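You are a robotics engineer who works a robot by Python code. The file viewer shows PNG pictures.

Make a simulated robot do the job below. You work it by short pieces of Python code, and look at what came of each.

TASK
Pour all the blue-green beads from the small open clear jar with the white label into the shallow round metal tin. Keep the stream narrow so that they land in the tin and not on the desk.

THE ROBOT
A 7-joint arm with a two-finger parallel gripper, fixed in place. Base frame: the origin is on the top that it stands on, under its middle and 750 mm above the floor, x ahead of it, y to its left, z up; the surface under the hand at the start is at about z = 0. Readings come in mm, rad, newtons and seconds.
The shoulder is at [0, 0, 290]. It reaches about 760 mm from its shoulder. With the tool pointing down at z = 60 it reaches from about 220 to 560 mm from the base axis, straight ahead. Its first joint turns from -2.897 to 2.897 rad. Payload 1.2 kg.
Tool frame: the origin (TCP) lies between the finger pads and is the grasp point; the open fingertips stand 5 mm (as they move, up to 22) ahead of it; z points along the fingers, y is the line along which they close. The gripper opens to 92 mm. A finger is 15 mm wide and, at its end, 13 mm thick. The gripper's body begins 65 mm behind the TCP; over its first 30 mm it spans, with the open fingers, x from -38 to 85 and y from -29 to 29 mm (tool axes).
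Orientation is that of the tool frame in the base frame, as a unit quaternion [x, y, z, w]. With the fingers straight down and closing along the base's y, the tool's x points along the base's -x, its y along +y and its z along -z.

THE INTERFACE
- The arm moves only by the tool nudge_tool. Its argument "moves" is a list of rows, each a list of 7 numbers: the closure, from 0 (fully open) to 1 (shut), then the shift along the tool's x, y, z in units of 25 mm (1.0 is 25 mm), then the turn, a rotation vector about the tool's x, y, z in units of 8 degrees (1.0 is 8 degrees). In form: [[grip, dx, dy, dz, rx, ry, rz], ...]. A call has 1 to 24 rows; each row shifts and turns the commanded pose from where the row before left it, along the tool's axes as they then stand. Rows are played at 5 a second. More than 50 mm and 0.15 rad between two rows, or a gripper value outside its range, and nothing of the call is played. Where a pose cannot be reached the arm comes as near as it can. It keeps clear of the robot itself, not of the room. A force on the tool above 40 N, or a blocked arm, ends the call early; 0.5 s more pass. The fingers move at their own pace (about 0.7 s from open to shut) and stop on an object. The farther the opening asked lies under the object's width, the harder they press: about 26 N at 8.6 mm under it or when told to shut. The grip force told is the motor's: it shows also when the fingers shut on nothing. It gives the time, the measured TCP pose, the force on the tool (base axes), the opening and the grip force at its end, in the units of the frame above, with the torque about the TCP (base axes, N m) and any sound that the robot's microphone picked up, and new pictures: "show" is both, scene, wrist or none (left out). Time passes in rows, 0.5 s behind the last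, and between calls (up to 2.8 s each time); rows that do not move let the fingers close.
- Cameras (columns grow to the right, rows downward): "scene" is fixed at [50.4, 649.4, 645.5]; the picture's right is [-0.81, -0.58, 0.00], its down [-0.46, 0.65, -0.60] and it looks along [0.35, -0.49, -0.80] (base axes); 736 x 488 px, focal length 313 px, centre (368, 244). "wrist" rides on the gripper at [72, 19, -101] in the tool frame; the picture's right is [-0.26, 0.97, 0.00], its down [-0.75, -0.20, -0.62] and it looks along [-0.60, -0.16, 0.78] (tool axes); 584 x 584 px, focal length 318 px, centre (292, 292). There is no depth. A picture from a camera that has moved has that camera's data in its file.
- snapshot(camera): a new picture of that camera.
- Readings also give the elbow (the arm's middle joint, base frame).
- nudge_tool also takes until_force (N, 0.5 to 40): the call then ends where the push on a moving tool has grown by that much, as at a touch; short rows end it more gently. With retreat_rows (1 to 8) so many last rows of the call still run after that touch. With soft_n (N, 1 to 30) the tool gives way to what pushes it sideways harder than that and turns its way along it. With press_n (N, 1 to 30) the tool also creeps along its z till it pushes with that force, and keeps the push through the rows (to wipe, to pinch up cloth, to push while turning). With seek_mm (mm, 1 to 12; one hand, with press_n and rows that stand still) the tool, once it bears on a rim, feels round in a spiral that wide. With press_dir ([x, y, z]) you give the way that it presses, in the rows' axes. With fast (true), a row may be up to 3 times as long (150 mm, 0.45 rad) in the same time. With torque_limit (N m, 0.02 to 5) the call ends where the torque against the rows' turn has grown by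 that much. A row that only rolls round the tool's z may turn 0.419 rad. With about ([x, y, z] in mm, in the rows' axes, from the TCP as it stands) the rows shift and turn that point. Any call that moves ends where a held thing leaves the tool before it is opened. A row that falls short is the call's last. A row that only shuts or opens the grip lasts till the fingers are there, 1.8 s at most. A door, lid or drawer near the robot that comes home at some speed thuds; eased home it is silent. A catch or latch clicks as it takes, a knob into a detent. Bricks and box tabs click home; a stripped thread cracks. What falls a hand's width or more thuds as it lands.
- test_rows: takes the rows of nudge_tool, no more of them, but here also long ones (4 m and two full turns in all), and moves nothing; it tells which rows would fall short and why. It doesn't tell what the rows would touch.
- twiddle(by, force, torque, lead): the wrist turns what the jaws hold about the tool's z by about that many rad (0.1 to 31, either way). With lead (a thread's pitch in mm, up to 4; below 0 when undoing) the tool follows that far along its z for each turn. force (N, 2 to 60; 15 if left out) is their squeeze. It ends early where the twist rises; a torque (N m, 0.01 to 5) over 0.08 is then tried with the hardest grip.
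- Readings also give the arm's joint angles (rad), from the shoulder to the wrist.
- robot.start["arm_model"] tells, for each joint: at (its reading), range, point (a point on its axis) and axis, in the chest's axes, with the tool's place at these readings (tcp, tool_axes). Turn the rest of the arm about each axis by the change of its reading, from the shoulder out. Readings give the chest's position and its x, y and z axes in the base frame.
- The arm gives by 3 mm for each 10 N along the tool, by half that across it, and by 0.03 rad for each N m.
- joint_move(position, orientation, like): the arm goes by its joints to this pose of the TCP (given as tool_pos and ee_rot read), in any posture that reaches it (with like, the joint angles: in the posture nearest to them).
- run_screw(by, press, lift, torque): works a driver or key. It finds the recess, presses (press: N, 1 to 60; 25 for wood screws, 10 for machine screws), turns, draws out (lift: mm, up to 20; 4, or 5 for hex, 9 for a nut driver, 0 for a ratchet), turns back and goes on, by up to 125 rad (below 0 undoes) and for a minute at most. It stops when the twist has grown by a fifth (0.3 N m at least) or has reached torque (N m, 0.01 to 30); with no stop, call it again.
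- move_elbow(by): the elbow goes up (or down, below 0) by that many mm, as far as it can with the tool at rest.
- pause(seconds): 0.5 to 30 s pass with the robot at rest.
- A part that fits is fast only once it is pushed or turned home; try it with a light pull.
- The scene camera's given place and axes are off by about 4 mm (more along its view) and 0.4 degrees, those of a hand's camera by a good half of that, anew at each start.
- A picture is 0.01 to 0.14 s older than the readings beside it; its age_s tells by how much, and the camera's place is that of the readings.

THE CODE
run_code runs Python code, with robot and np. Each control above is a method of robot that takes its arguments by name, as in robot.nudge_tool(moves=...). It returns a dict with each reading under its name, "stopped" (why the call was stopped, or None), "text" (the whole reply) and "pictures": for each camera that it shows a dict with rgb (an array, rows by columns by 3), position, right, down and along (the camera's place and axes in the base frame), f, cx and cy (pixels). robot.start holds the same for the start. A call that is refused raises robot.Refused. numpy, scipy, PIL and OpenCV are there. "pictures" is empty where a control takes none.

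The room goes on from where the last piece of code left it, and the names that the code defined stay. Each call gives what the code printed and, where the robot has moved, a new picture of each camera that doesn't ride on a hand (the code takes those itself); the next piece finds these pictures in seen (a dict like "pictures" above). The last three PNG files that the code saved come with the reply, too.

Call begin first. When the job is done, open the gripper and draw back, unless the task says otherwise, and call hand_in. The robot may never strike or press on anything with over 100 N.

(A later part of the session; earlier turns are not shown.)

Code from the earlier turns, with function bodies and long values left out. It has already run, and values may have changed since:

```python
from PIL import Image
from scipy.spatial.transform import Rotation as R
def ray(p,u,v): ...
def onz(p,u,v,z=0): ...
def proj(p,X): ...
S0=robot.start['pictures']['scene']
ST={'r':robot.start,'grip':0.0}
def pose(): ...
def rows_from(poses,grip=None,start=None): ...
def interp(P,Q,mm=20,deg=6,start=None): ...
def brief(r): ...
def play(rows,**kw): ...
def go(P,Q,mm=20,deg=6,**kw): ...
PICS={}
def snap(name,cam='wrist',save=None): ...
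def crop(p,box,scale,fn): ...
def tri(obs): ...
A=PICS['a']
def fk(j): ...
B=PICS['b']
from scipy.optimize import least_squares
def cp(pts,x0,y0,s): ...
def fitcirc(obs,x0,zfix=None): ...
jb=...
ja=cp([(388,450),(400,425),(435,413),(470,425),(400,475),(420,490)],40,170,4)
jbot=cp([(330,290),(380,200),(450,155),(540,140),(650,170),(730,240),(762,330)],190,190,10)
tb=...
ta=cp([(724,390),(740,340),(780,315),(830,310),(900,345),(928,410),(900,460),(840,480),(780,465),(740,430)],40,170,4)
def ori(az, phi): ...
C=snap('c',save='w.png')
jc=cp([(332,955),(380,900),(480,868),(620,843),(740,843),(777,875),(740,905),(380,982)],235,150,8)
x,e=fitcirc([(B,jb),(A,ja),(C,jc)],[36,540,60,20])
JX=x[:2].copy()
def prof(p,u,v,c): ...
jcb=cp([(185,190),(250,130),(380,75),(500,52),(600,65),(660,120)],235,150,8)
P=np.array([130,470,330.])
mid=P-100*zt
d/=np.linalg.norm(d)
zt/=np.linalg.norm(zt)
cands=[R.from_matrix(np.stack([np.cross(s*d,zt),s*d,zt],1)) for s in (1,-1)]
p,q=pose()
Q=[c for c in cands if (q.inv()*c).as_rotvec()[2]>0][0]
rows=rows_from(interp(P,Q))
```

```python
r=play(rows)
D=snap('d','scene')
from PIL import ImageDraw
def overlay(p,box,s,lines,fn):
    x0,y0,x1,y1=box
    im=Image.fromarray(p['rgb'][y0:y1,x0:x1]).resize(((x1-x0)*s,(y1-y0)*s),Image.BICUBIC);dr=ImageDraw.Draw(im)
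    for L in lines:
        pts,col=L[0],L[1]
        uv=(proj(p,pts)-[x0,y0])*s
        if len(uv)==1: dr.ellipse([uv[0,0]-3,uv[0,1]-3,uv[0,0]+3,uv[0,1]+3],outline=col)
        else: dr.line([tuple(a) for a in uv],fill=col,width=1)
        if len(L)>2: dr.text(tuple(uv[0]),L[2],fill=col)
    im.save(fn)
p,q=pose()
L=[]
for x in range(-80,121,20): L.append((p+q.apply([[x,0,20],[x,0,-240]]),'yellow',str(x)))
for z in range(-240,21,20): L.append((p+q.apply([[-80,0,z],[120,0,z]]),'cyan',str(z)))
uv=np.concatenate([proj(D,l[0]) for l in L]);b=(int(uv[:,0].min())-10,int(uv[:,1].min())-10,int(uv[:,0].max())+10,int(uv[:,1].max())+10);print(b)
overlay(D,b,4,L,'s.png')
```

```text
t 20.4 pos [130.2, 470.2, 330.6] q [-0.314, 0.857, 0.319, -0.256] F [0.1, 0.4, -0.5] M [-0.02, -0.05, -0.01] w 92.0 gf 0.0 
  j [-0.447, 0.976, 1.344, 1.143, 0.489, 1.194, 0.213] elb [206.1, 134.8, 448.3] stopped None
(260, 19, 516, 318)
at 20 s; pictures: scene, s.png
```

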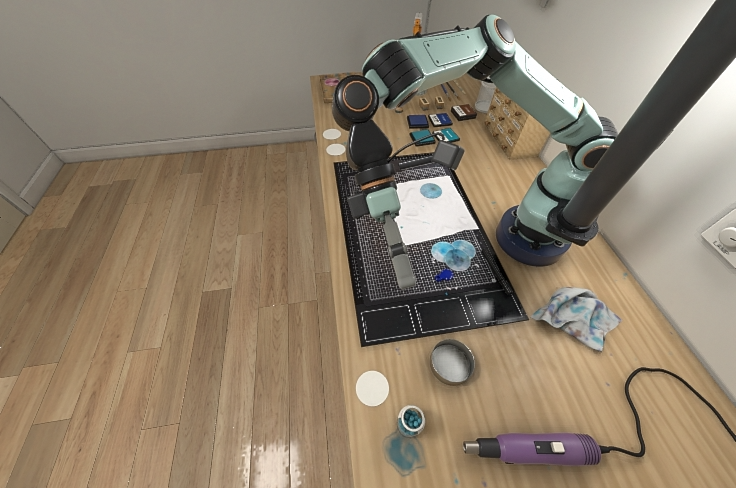

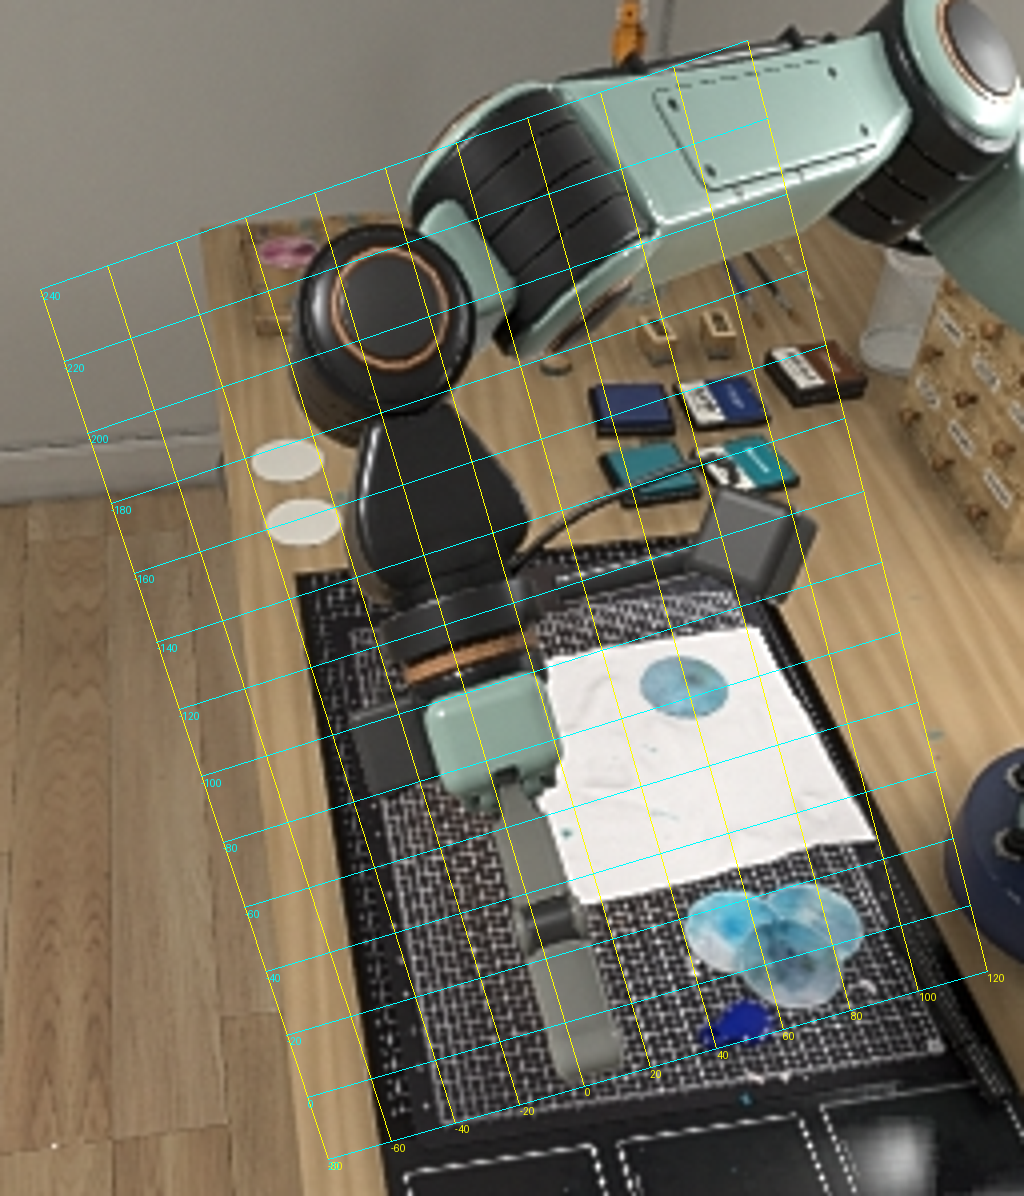

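```python
JX=np.array([37.3,545.5]); PHI=75; AZ=138; HG=30
QG=ori(AZ,PHI); PG=np.array([*JX,HG])
zt=QG.apply([0,0,1])
P1=PG-70*zt+[0,0,110]
rows=rows_from(interp(P1,QG))
print(robot.test_rows(moves=rows)['text'])
r=play(rows)
rows=rows_from(interp(PG-70*zt,QG)+interp(PG,QG,start=(PG-70*zt,QG)))
print(robot.test_rows(moves=rows)['text'])
E=snap('e',save='w.png')
```

```text
every row is in reach
t 23.8 pos [85.8, 500.0, 158.5] q [0.284, 0.74, 0.219, -0.569] F [0.2, 0.2, -0.3] M [0.03, 0.03, 0.01] w 92.0 gf 0.0 
  j [-0.298, 1.85, 1.717, 1.506, 0.595, 0.471, 1.086] elb [259.6, 108.9, 213.2] stopped None
every row is in reach
at 24 s; pictures: scene, w.png
```

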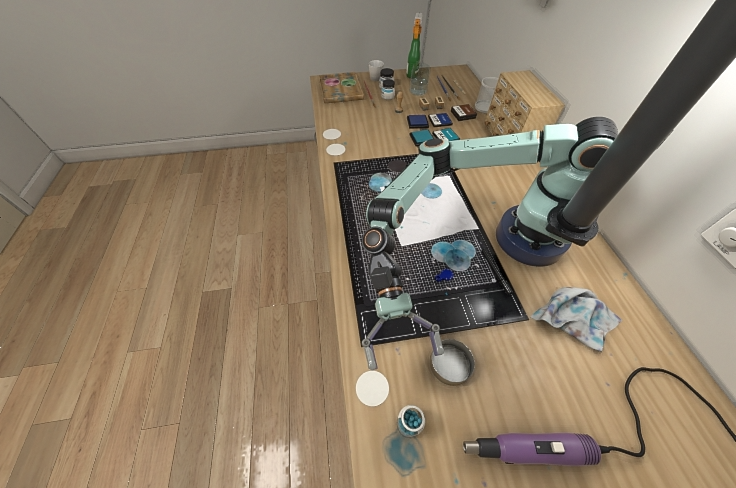

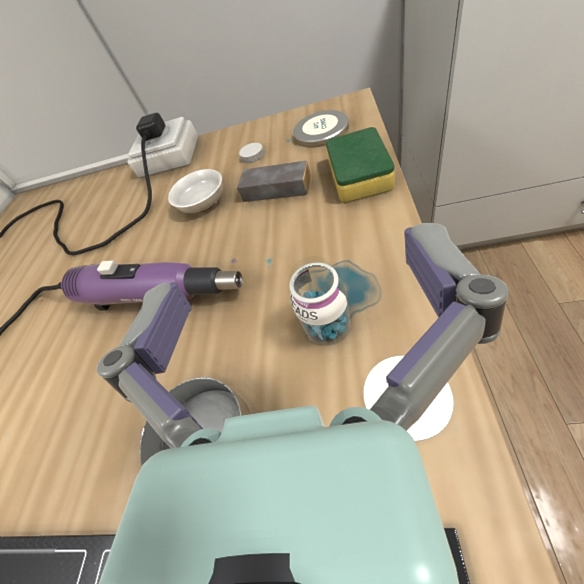

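```python
TIN=np.array([24.5,407.5]); HJ=77.5; RL=15.5
def pourpose(az,th,back,zl,side=0,hg=None,phi=None):
    hg=HG if hg is None else hg; phi=PHI if phi is None else phi
    a=np.radians(az);t=np.radians(th)
    h=np.array([np.cos(a),np.sin(a),0]);up=np.array([0,0,1.]);s=np.cross(up,h)
    lip=np.array([*TIN,zl])-back*h+side*s
    ax=np.sin(t)*h+np.cos(t)*up; low=np.cos(t)*h-np.sin(t)*up
    return lip-(HJ-hg)*ax-RL*low, ori(az,phi-th)
def chain(wps,mm=20,deg=6,start=None):
    s=pose() if start is None else start; out=[]
    for P,Q in wps:
        out+=interp(P,Q,mm,deg,start=s); s=out[-1]
    return out
for paz in (-45,-30,-15):
    W=[(np.array([150,400,150.]),ori(138,20)),(np.array([150,400,150.]),ori(200,20)),(np.array([150,400,150.]),ori(265,20)),(np.array([150,400,150.]),ori(paz,20)),pourpose(paz,62,0,75)]+[pourpose(paz,t,15,z) for t,z in [(80,45),(95,36),(110,33),(125,30),(140,30),(155,40)]]
    print(paz,robot.test_rows(moves=rows_from(W))['text'])
for P,Q in W: print(P)
```

```text
-45 would fall short: row 5 (row 5: the arm would meet the robot's body; short by 69.0 mm and 0.052 rad; another posture of the arm reaches the last pose)
-30 would fall short: row 5 (row 5: the arm would meet the robot's body; short by 59.0 mm and 0.035 rad; another posture of the arm reaches the last pose)
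-15 would fall short: row 5 (row 5: the arm would meet the robot's body; short by 48.0 mm and 0.035 rad; another posture of the arm reaches the last pose)
[150. 400. 150.]
[150. 400. 150.]
[150. 400. 150.]
[150. 400. 150.]
[-23.04 420.24  66.39]
[-37.77 424.19  52.02]
[-34.39 423.28  55.58]
[-27.98 421.56  63.81]
[-18.99 419.15  69.94]
[ -8.01 416.21  76.35]
[  4.19 412.94  89.6 ]
at 24 s; pictures: scene
```

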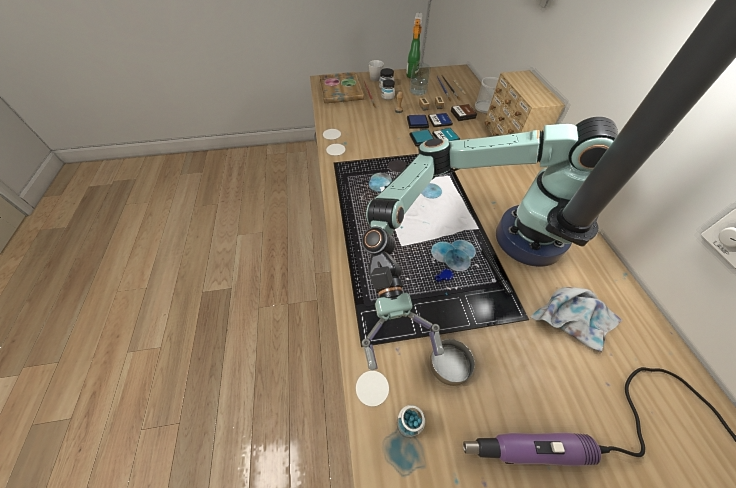

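```python
def jarori(az,th,psi,phi=None):
    phi=PHI if phi is None else phi
    a,t,s_,f=np.radians([az,th,psi,phi])
    h=np.array([np.cos(a),np.sin(a),0]);up=np.array([0,0,1.]);s=np.cross(up,h)
    ax=np.sin(t)*h+np.cos(t)*up; n=-np.cos(t)*h+np.sin(t)*up
    m=np.cos(s_)*n+np.sin(s_)*s
    z=-(np.cos(f)*ax+np.sin(f)*m); x=np.sin(f)*ax-np.cos(f)*m
    return R.from_matrix(np.stack([x,np.cross(z,x),z],1)),ax,n,h,s
def pourpose(az,th,psi,back,zl,side=0):
    Q,ax,n,h,s=jarori(az,th,psi)
    lip=np.array([*TIN,zl])-back*h+side*s
    return lip-(HJ-HG)*ax+RL*n,Q
print(np.degrees((jarori(-70,0,152)[0].inv()*QG).magnitude()))
for paz,psi in ((-70,30),(-70,40),(-80,35),(-60,40),(-90,40)):
    p0_=paz+180-(AZ-180)
    W=[(np.array([60,430,130.]),QG),(np.array([50,430,130.]),jarori(paz,15,110)[0]),(np.array([40,440,120.]),jarori(paz,40,70)[0]),pourpose(paz,62,psi+10,0,75)]+[pourpose(paz,t,psi,15,z) for t,z in [(80,45),(95,36),(110,33),(125,30),(140,30),(155,45)]]
    print(paz,psi,robot.test_rows(moves=rows_from(W))['text'])
    print([ (P-196*Q.apply([0,0,1])).round() for P,Q in W])
```

```text
2.6082487678510862e-14
-70 30 every row is in reach
[array([201., 303., 181.]), array([243., 420., 162.]), array([201., 517., 200.]), array([114., 517., 218.]), array([ 99., 480., 222.]), array([115., 436., 214.]), array([130., 393., 201.]), array([144., 355., 175.]), array([156., 323., 143.]), array([164., 300., 118.])]
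-70 40 every row is in reach
[array([201., 303., 181.]), array([243., 420., 162.]), array([201., 517., 200.]), array([140., 515., 198.]), array([125., 486., 204.]), array([140., 447., 196.]), array([154., 409., 183.]), array([166., 374., 160.]), array([176., 346., 131.]), array([184., 325., 110.])]
-80 35 every row is in reach
[array([201., 303., 181.]), array([238., 386., 162.]), array([212., 488., 200.]), array([145., 497., 208.]), array([124., 467., 214.]), array([132., 423., 206.]), array([139., 381., 192.]), array([146., 342., 168.]), array([152., 310., 137.]), array([156., 288., 114.])]
-60 40 would fall short: row 3, 4 (row 3: joint 6 at its end (1 is at the shoulder); short by 9.0 mm and 0.436 rad; another posture of the arm reaches the last pose)
[array([201., 303., 181.]), array([242., 453., 162.]), array([186., 544., 200.]), array([119., 533., 198.]), array([110., 503., 204.]), array([131., 466., 196.]), array([151., 431., 183.]), array([170., 399., 160.]), array([185., 373., 131.]), array([196., 354., 110.])]
-90 40 every row is in reach
[array([201., 303., 181.]), array([228., 354., 162.]), array([218., 457., 200.]), array([170., 469., 198.]), array([146., 447., 204.]), array([146., 405., 196.]), array([146., 365., 183.]), array([146., 328., 160.]), array([146., 297., 131.]), array([146., 276., 110.])]
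at 24 s; pictures: scene
```

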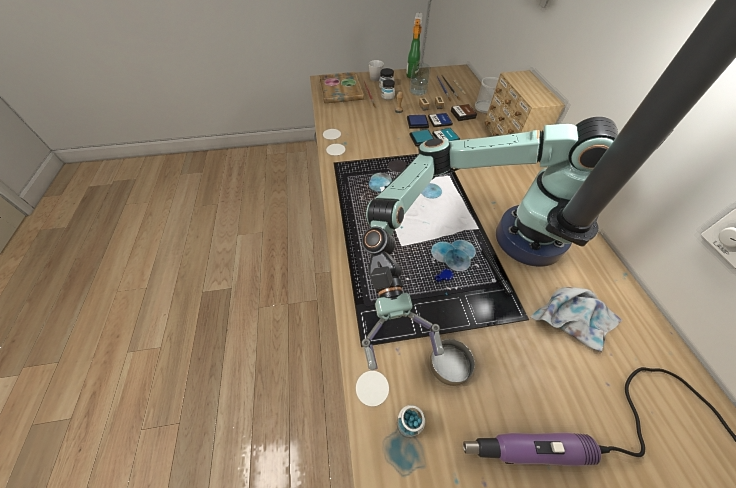

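```python
PAZ=-80;PSI=35
ST['grip']=0.5
def report(P,Q):
    p,q=pose(); print('   err',p-P,round(float(np.degrees((q.inv()*Q).magnitude())),2))
W=[(np.array([60,430,140.]),QG),(np.array([50,430,140.]),jarori(PAZ,15,110)[0]),(np.array([40,440,140.]),jarori(PAZ,40,70)[0]),pourpose(PAZ,62,PSI+10,0,115)]+[pourpose(PAZ,t,PSI,15,z+40) for t,z in [(80,45),(95,36),(110,33),(125,30),(140,30)]]
for i,(P,Q) in enumerate(W):
    r=go(P,Q,15,4); report(P,Q)
    if r['stopped']: break
    if i==5: snap('f','scene',save='s1.png'); snap('fw',save='w1.png')
snap('g',save='w2.png')
```

```text
t 25.4 pos [62.1, 430.6, 139.5] q [0.285, 0.74, 0.22, -0.568] F [-0.2, -0.5, 0.1] M [0.0, -0.02, -0.02] w 46.5 gf 0.0 
  j [-0.063, 1.812, 1.487, 1.878, 0.382, 0.351, 1.185] elb [281.9, 49.5, 220.2] stopped None
   err [ 2.1  0.6 -0.5] 0.24
t 27.8 pos [48.6, 428.8, 139.4] q [-0.012, 0.764, 0.151, -0.627] F [-0.8, 0.0, 0.0] M [0.02, 0.0, -0.04] w 46.5 gf 0.1 
  j [-0.365, 1.686, 1.367, 1.375, 0.332, 1.112, 0.785] elb [257.6, 131.1, 252.1] stopped None
   err [-1.4 -1.2 -0.6] 0.5
t 30.8 pos [41.5, 439.9, 140.4] q [-0.398, 0.737, 0.122, -0.532] F [0.1, 0.5, -0.2] M [0.0, 0.0, 0.02] w 46.5 gf 0.1 
  j [-0.836, 1.475, 0.972, 0.813, 0.042, 1.696, 0.36] elb [177.6, 231.2, 300.2] stopped None
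   err [ 1.5 -0.1  0.4] 0.47
t 33.3 pos [16.6, 456.5, 107.5] q [-0.613, 0.699, 0.15, -0.338] F [-0.1, 0.6, -0.6] M [0.0, -0.03, 0.02] w 46.5 gf 0.1 
  j [-0.993, 1.265, 0.632, 1.004, -0.197, 1.374, 0.091] elb [135.8, 248.2, 354.6] stopped None
   err [0.65 0.53 1.11] 0.31
t 35.0 pos [12.8, 471.5, 90.7] q [0.689, -0.662, -0.219, 0.2] F [-0.6, -0.3, 0.1] M [0.0, 0.0, -0.02] w 46.5 gf 0.0 
  j [-1.019, 1.108, 0.475, 1.272, -0.278, 0.962, -0.113] elb [131.8, 237.4, 395.9] stopped None
   err [-0.5   0.51 -1.32] 0.3
t 36.4 pos [13.3, 468.5, 95.7] q [0.703, -0.624, -0.32, 0.121] F [0.3, 0.1, 0.3] M [0.01, 0.0, 0.01] w 46.5 gf 0.1 
  j [-0.925, 1.023, 0.466, 1.522, -0.38, 0.63, -0.278] elb [146.6, 217.7, 418.4] stopped None
   err [-0.61  0.96  0.12] 0.24
t 37.6 pos [16.7, 460.7, 103.1] q [0.705, -0.575, -0.412, 0.047] F [0.4, -0.2, -0.2] M [0.0, 0.0, 0.01] w 46.5 gf 0.1 
  j [-0.827, 0.993, 0.461, 1.714, -0.504, 0.36, -0.485] elb [166.3, 196.5, 426.0] stopped None
   err [ 1.64 -0.31 -0.71] 0.17
t 38.9 pos [15.1, 452.3, 111.5] q [0.696, -0.516, -0.499, -0.033] F [-0.4, 0.7, 0.4] M [0.0, 0.01, 0.01] w 46.5 gf 0.0 
  j [-0.733, 1.03, 0.457, 1.854, -0.66, 0.145, -0.754] elb [187.0, 187.3, 417.5] stopped None
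   err [-1.58  0.46  1.56] 0.1
t 40.3 pos [17.7, 439.5, 115.0] q [0.674, -0.447, -0.578, -0.11] F [0.0, -1.0, 0.3] M [-0.03, 0.0, 0.02] w 46.5 gf 0.1 
  j [-0.642, 1.14, 0.45, 1.923, -0.852, 0.038, -1.07] elb [212.5, 174.4, 386.9] stopped None
   err [-0.96 -1.15 -1.35] 0.16
at 40 s; pictures: scene, s1.png, w1.png, w2.png
```

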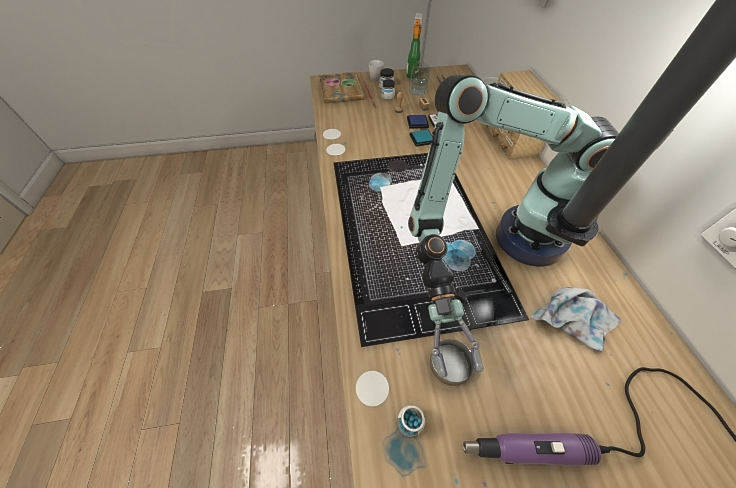

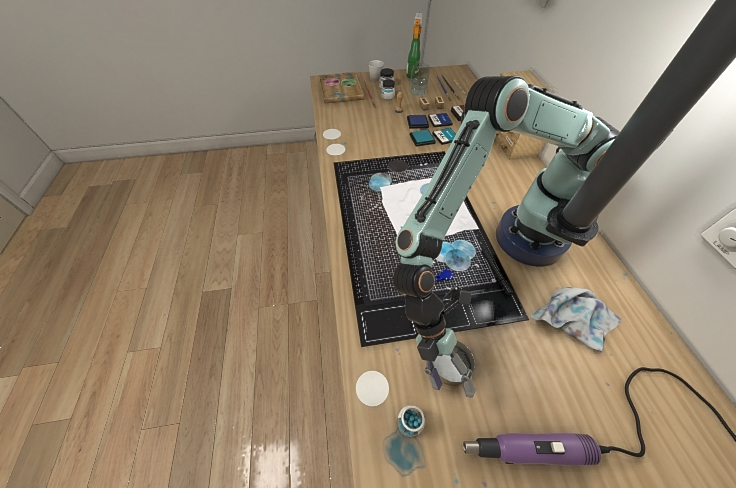

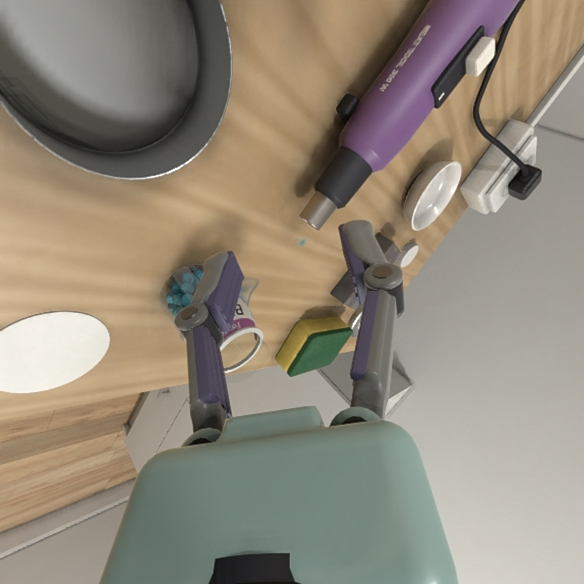

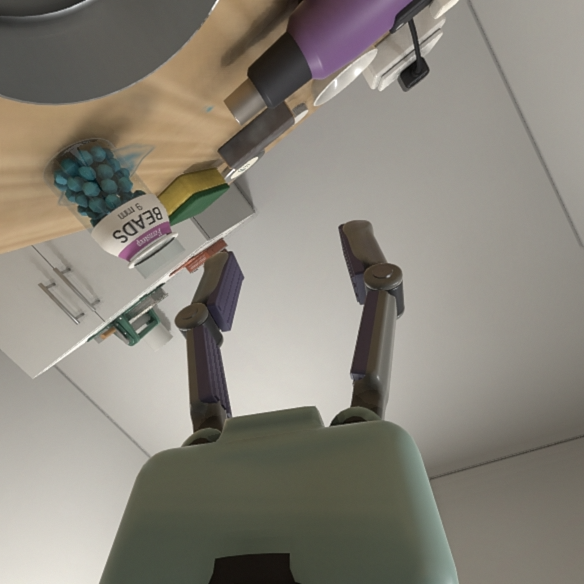

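```python
def circ(c,z,r,n=72):
    a=np.linspace(0,2*np.pi,n+1); return np.stack([c[0]+r*np.cos(a),c[1]+r*np.sin(a),z+0*a],1)
FW=PICS['fw'];G=PICS['g']
tc=cp([(750,10),(575,140),(420,270),(270,460),(178,640),(200,750),(360,808),(520,790),(750,715),(1000,595)],405,0,6)
tf=np.array([(0,108),(40,150),(85,172),(130,179),(170,171),(203,150),(225,110),(232,60),(225,15)])
tg=np.array([(0,99),(50,103),(100,96),(150,72),(185,44),(212,10)])
for obs in ([(B,tb),(A,ta),(C,tc),(FW,tf),(G,tg)],[(B,tb),(C,tc),(FW,tf)],[(B,tb),(FW,tf),(G,tg)]):
    def res(x):
        out=[]
        for p,pts in obs:
            cc=circ(x[:2],x[2],x[3],1440); cc=cc[(cc-p['position'])@p['along']>5]; uv=proj(p,cc)
            out+=list(np.min(np.linalg.norm(pts[:,None]-uv[None],axis=2),axis=1))
        return out
    s=least_squares(res,[24.5,407.5,27,41],diff_step=1e-3);print(s.x,np.sqrt(np.mean(s.fun**2)))
def jarlines(c):
    return [(circ(c,z,r),'red') for z,r in [(1,22.3),(49,22.3),(66,19),(77.5,15.5)]]
overlay(G,(0,0,292,292),3,jarlines(JX),'w1.png')
overlay(FW,(0,0,300,400),3,jarlines(JX)+[(circ(TIN,27,41),'red')],'w2.png')
Wb=[pourpose(PAZ,t,PSI,15,z) for t,z in [(110,85),(80,100)]]+[(np.array([40,440,140.]),jarori(PAZ,40,70)[0]),(np.array([50,430,140.]),jarori(PAZ,15,110)[0]),(np.array([70,450,140.]),QG),(PG-70*zt+[0,0,60],QG)]
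r=play(rows_from(chain(Wb,20,6)))
```

```text
[ 26.07 405.73  27.91  39.86] 2.0796988832762646
[ 26.63 405.91  28.84  39.72] 1.9770237729992803
[ 25.99 406.12  26.63  40.39] 1.934076490366846
t 45.6 pos [46.4, 434.3, 139.8] q [-0.21, 0.766, 0.139, -0.591] F [0.0, -0.2, 0.0] M [-0.01, 0.01, 0.0] w 46.5 gf 0.1 
  j [-0.604, 1.546, 1.166, 1.086, 0.161, 1.447, 0.588] elb [223.3, 188.2, 284.6] stopped None
t 49.1 pos [88.1, 499.0, 107.9] q [0.283, 0.741, 0.218, -0.568] F [-1.5, -0.5, 0.3] M [-0.01, 0.01, -0.01] w 46.5 gf 0.1 
  j [-0.304, 1.789, 1.431, 1.454, 0.284, 0.552, 1.15] elb [260.0, 115.3, 223.5] stopped None
at 49 s; pictures: scene, w1.png, w2.png
```

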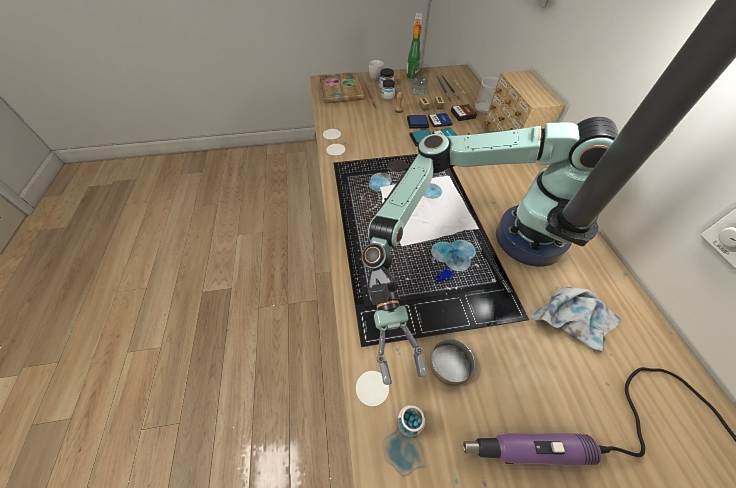

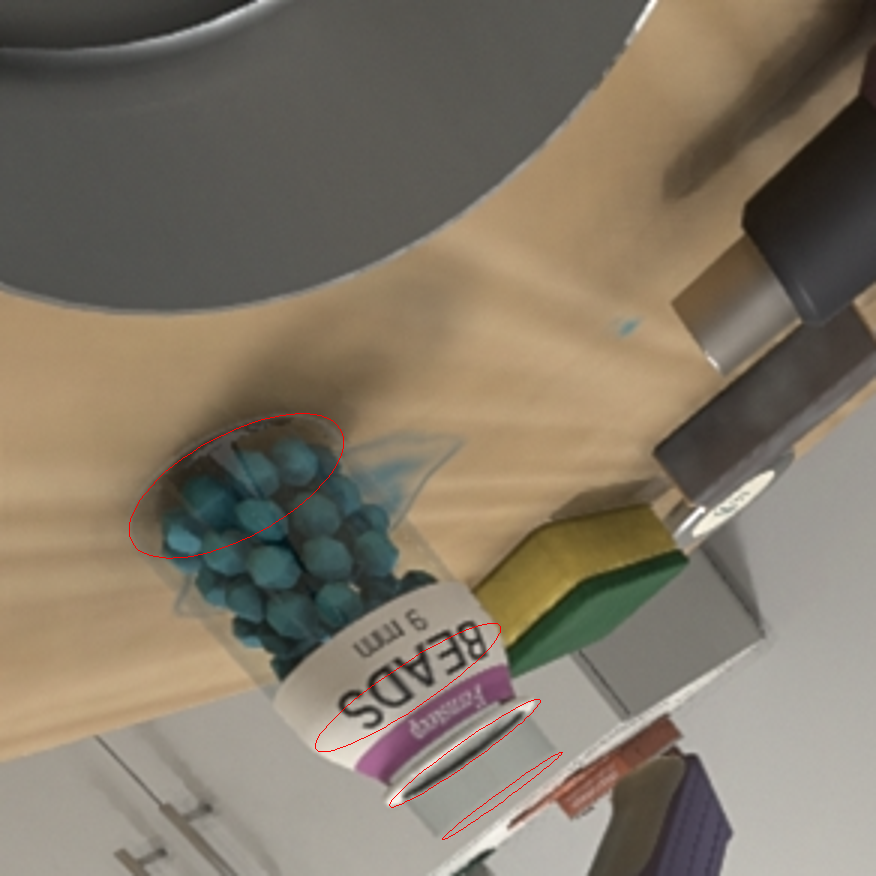

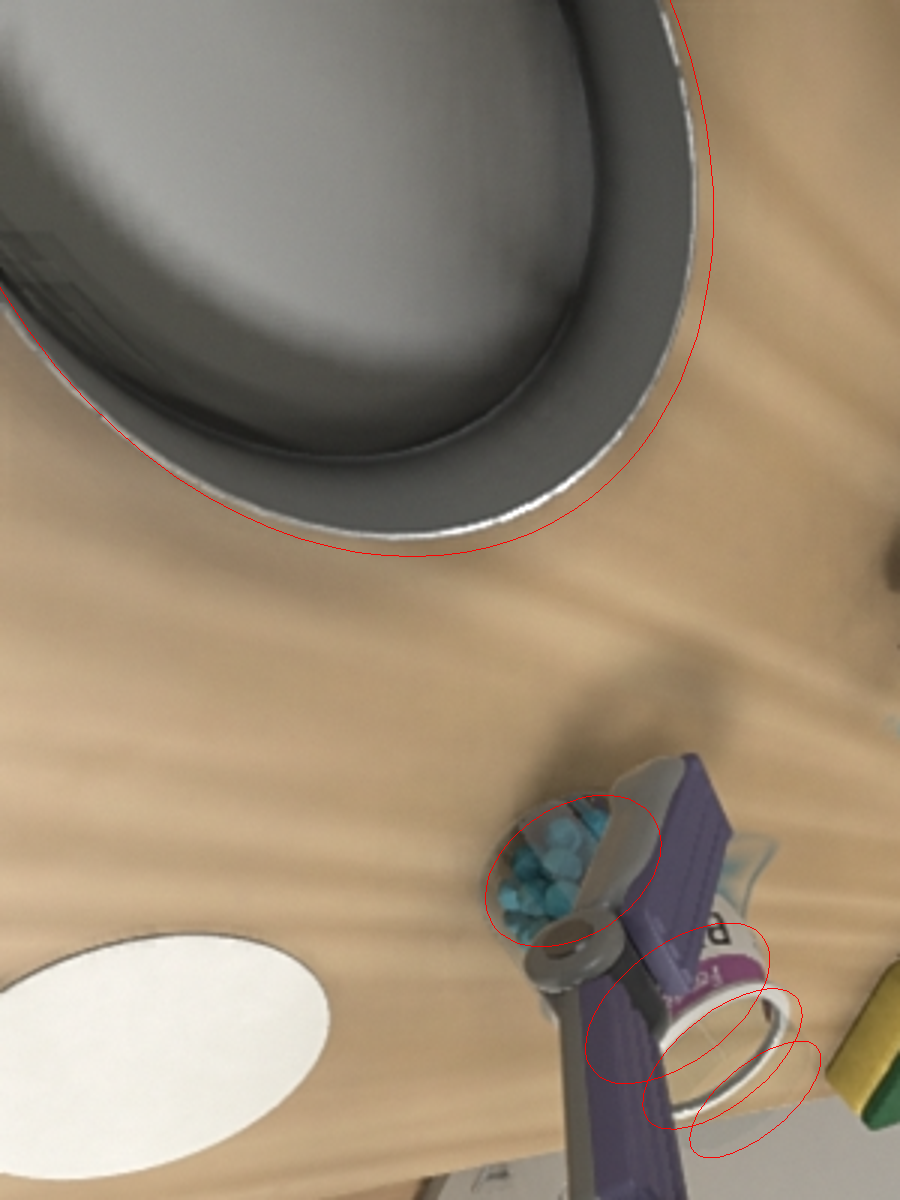

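```python
TIN=np.array([26.0,406.0])
p,q=pose()
r=play([[0.1,0,0,0,0,0,0]])
r=go(PG-55*zt,QG,8,4,until_force=6)
report(PG-55*zt,QG)
H=snap('h')
overlay(H,(0,0,584,584),2,jarlines(JX),'w.png')
```

```text
t 49.8 pos [88.1, 499.0, 107.8] q [0.283, 0.741, 0.218, -0.568] F [-0.1, 0.5, 0.3] M [0.02, -0.01, 0.03] w 82.7 gf 0.1 
  j [-0.304, 1.791, 1.431, 1.454, 0.284, 0.552, 1.15] elb [260.0, 115.3, 223.5] stopped None
t 53.0 pos [78.0, 510.9, 44.8] q [0.283, 0.74, 0.219, -0.569] F [0.0, 0.5, 0.1] M [-0.02, 0.0, -0.05] w 82.7 gf 0.0 
  j [-0.394, 1.897, 1.351, 1.286, 0.215, 0.593, 1.056] elb [239.3, 131.9, 187.3] stopped None
   err [1.22 0.95 0.56] 0.21
at 53 s; pictures: scene, w.png
```

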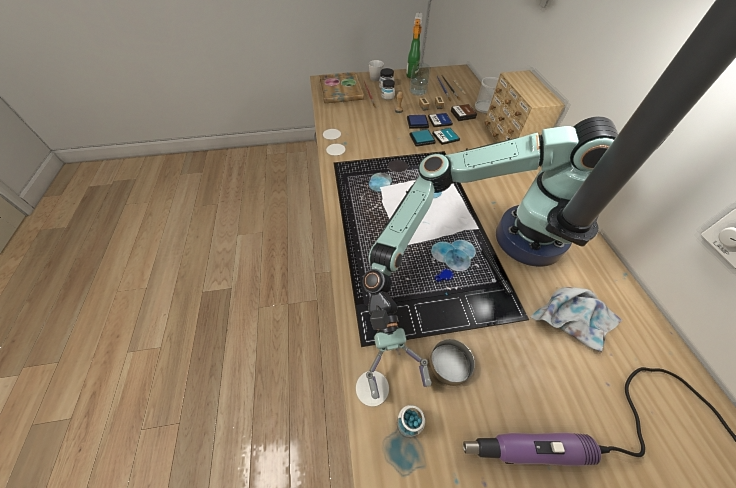

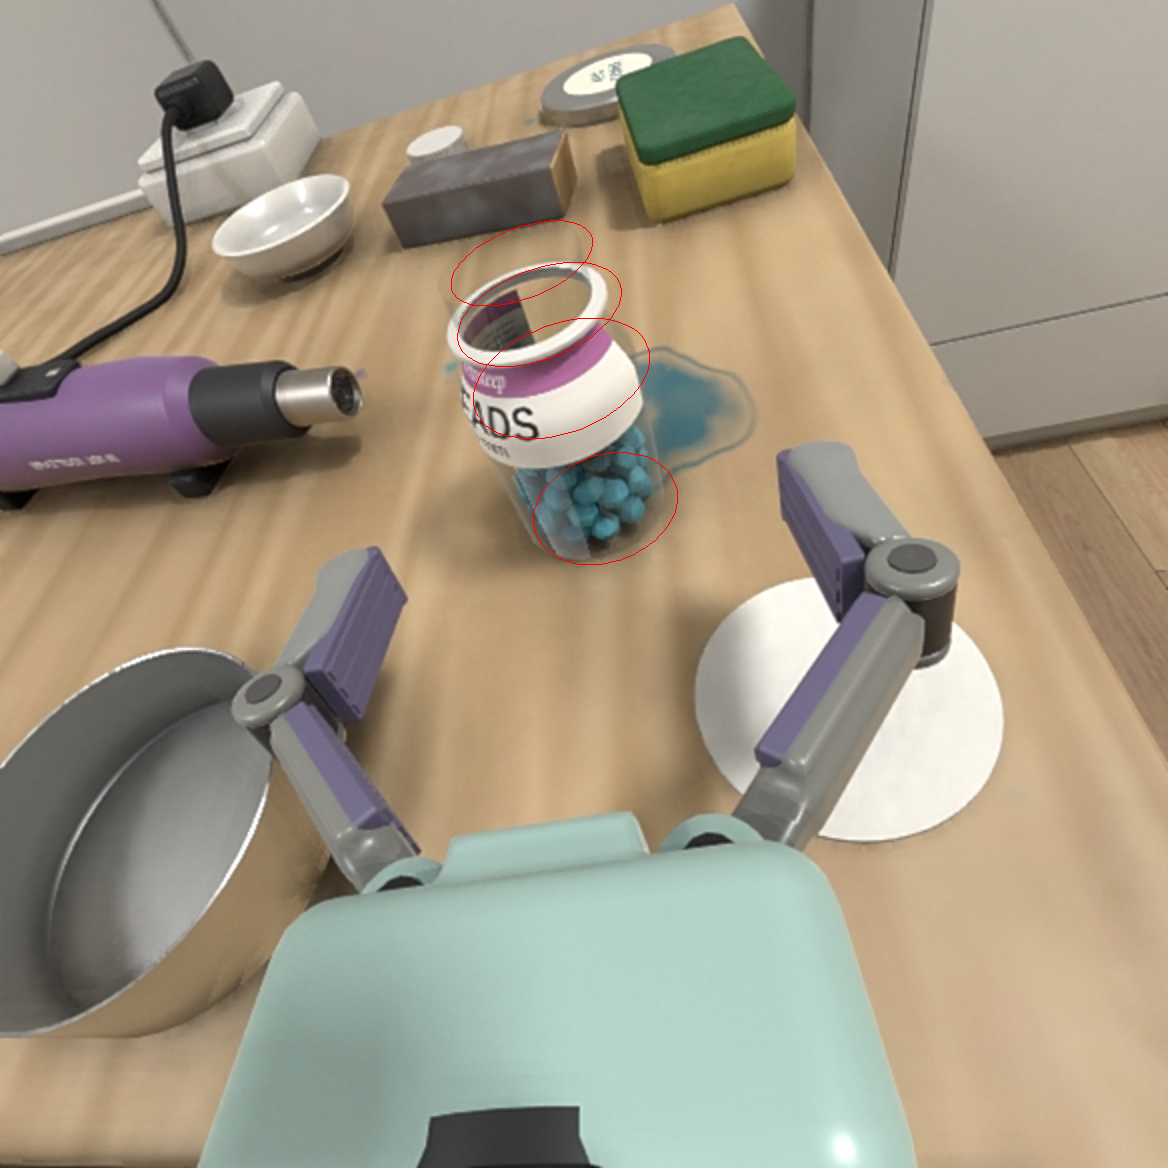

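```python
JX=np.array([36.0,544.2]); PG=np.array([*JX,HG])
r=go(PG,QG,6,4,until_force=4)
report(PG,QG)
I=snap('i')
overlay(I,(0,0,584,584),2,jarlines(JX),'w.png')
crop(snap('is','scene'),(340,320,500,470),6,'s.png')
```

```text
t 55.9 pos [35.7, 545.2, 29.8] q [0.284, 0.742, 0.217, -0.567] F [-0.5, -0.1, -0.1] M [-0.01, -0.01, -0.01] w 82.7 gf 0.1 
  j [-0.569, 1.918, 1.337, 1.171, 0.131, 0.552, 1.108] elb [213.0, 169.0, 185.4] stopped None
   err [-0.3  1.  -0.2] 0.26
at 56 s; pictures: scene, w.png, s.png
```

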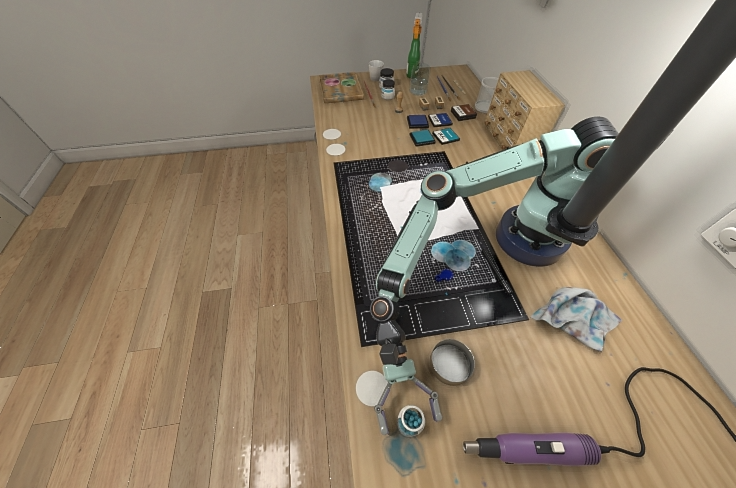

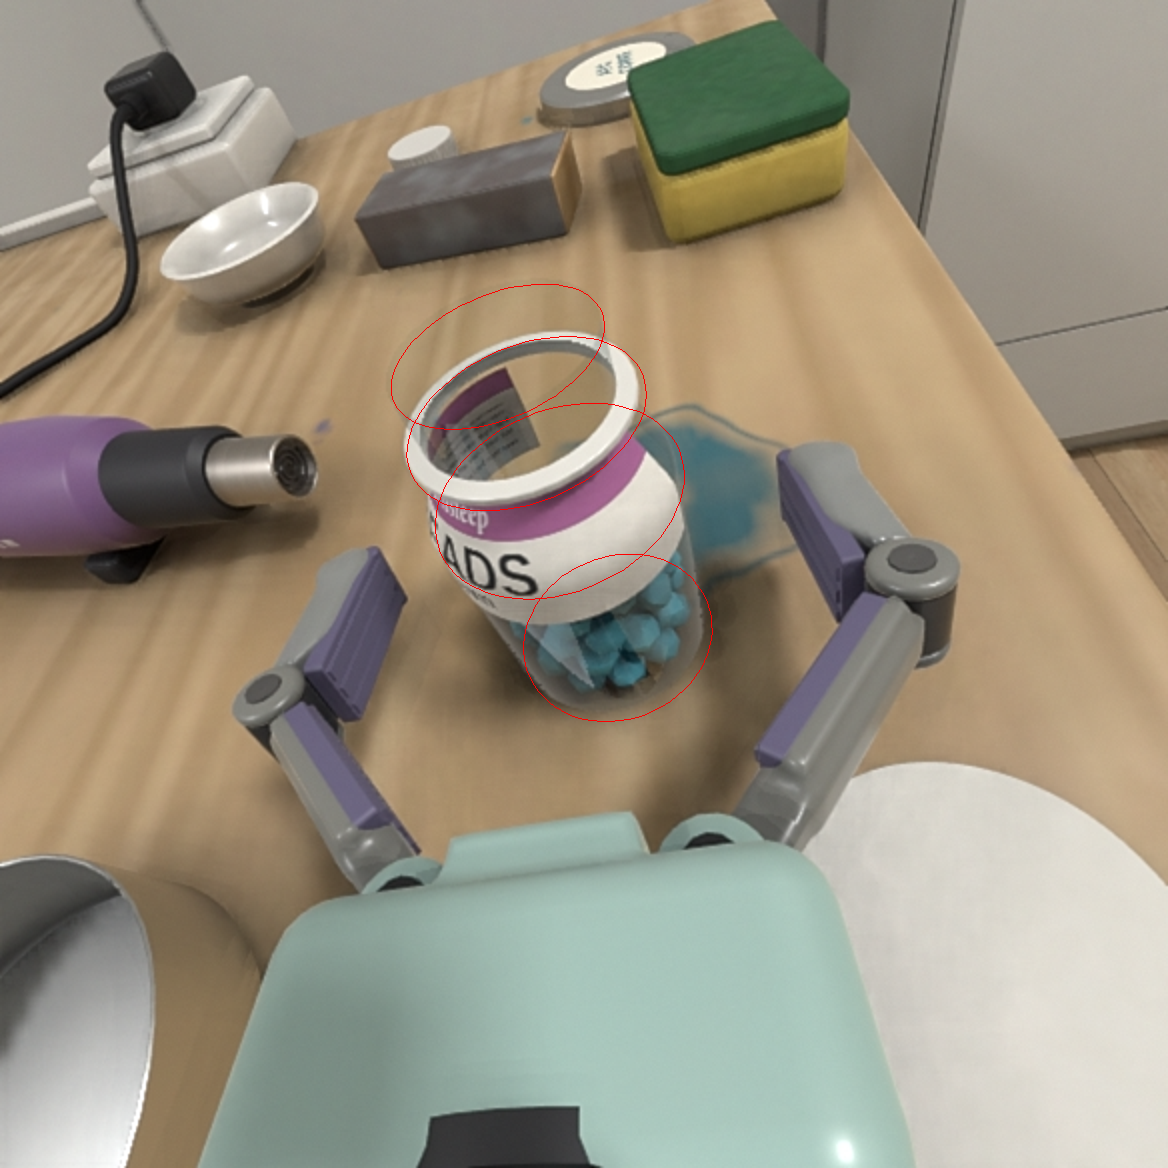

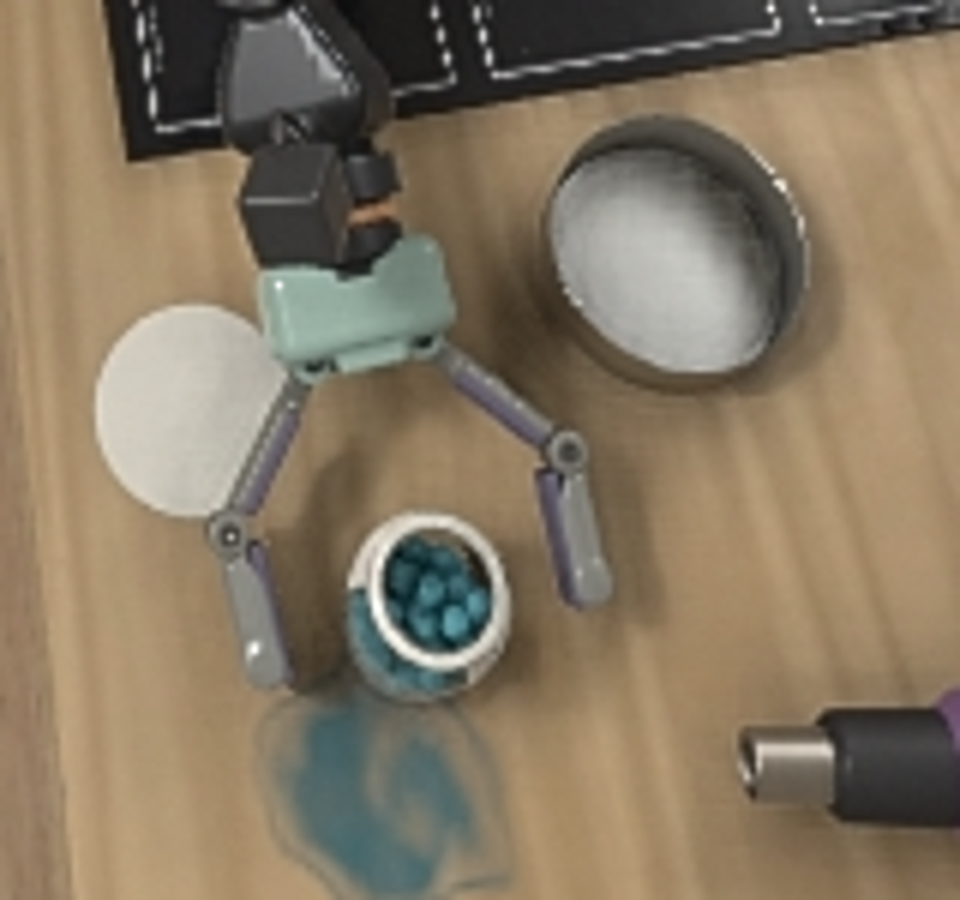

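```python
rows=[[g,0,0,0,0,0,0] for g in (0.2,0.3,0.38,0.44,0.5,0.56,0.62,0.62,0.62)]
r=play(rows)
GP=pose()
J=snap('j')
overlay(J,(0,0,584,584),2,jarlines(JX),'w.png')
crop(snap('js','scene'),(340,320,500,470),6,'s.png')
```

```text
t 58.0 pos [35.6, 545.2, 29.8] q [0.284, 0.742, 0.217, -0.567] F [0.7, 0.3, 0.4] M [-0.05, 0.03, 0.0] w 42.5 gf 19.5 
  j [-0.569, 1.918, 1.335, 1.171, 0.131, 0.552, 1.11] elb [213.0, 169.0, 185.4] stopped None
at 58 s; pictures: scene, w.png, s.png
```

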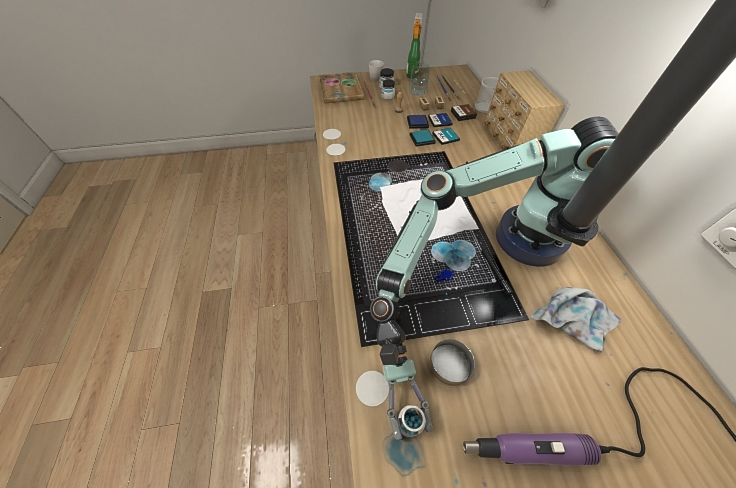

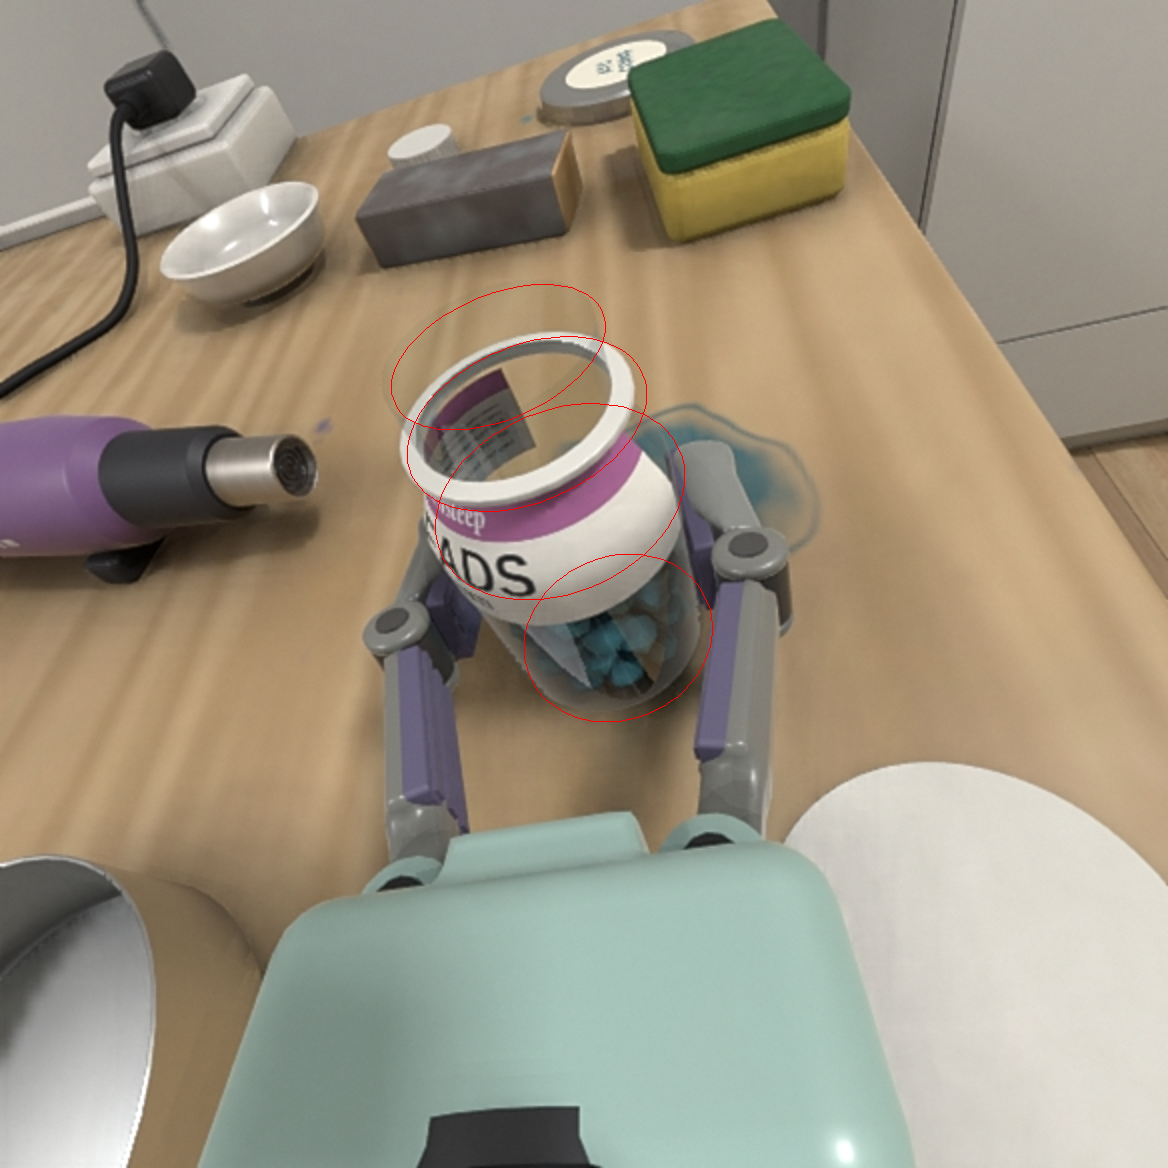

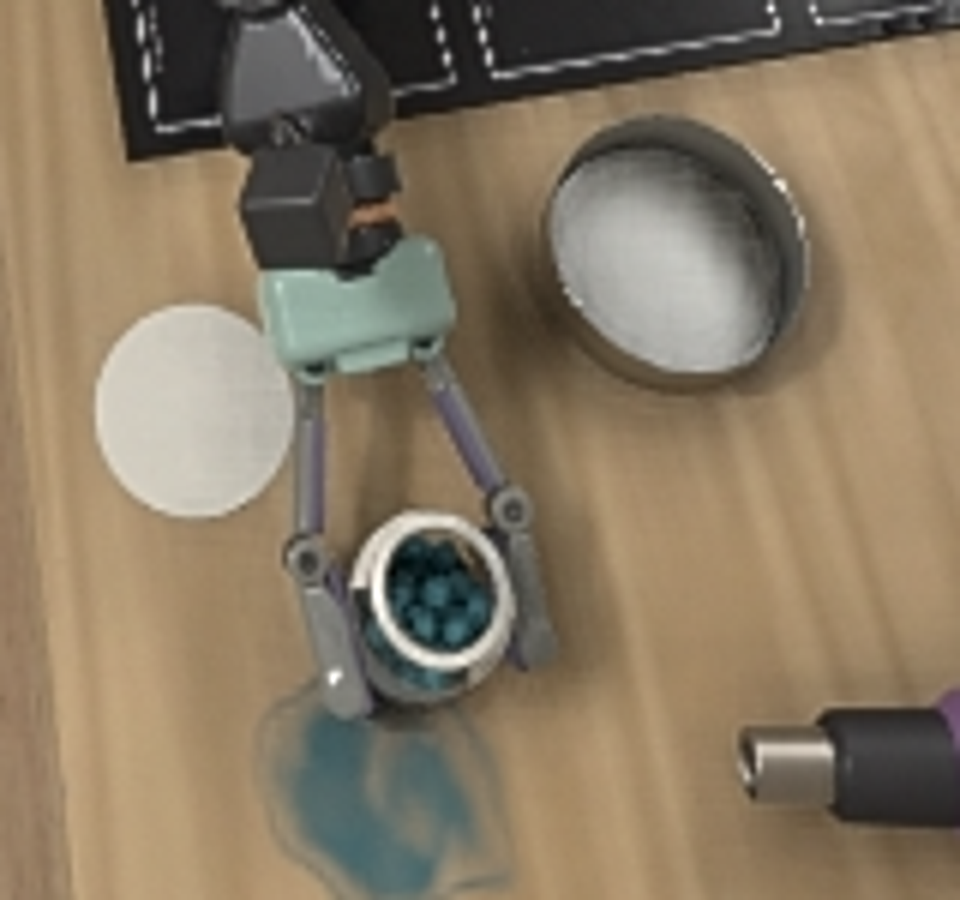

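```python
r=play([[0.70,0,0,0,0,0,0]]*2)
p,q=pose()
r=play(rows_from(chain([(p+[0,0,10],QG)],3)+interp(p+[0,0,90],QG,10,start=(p+[0,0,10],QG))))
r=robot.pause(seconds=1); ST['r']=r; brief(r)
UT=np.array([np.sin(np.radians(PHI)),0,-np.cos(np.radians(PHI))])
def heldlines():
    p,q=pose(); Rj=q*QG.inv()
    return [(p+Rj.apply(circ((0,0),z-HG,rr)),'red') for z,rr in [(1,22.3),(49,22.3),(66,19),(77.5,15.5)]]
K=snap('k')
overlay(K,(0,0,584,584),2,heldlines(),'w.png')
```

```text
t 58.6 pos [35.6, 545.1, 29.8] q [0.284, 0.742, 0.217, -0.567] F [0.4, -0.5, -0.4] M [0.01, -0.01, -0.01] w 42.5 gf 25.9 
  j [-0.569, 1.918, 1.335, 1.171, 0.131, 0.552, 1.11] elb [213.0, 169.0, 185.4] stopped None
t 61.8 pos [36.0, 546.0, 118.7] q [0.286, 0.739, 0.22, -0.568] F [0.1, -0.1, -0.6] M [0.03, 0.03, -0.01] w 27.2 gf 0.0 
  j [-0.492, 1.761, 1.428, 1.386, 0.201, 0.45, 1.251] elb [236.2, 161.5, 228.9] stopped stopped in row 12: the held thing left the tool; the commanded pose is now the measured one
t 62.8 pos [36.0, 546.1, 118.5] q [0.286, 0.739, 0.22, -0.568] F [0.4, -0.2, 0.3] M [0.02, 0.02, 0.01] w 27.2 gf 0.1 
  j [-0.492, 1.761, 1.426, 1.386, 0.201, 0.45, 1.251] elb [236.2, 161.5, 228.9] stopped None
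at 63 s; pictures: scene, w.png
```

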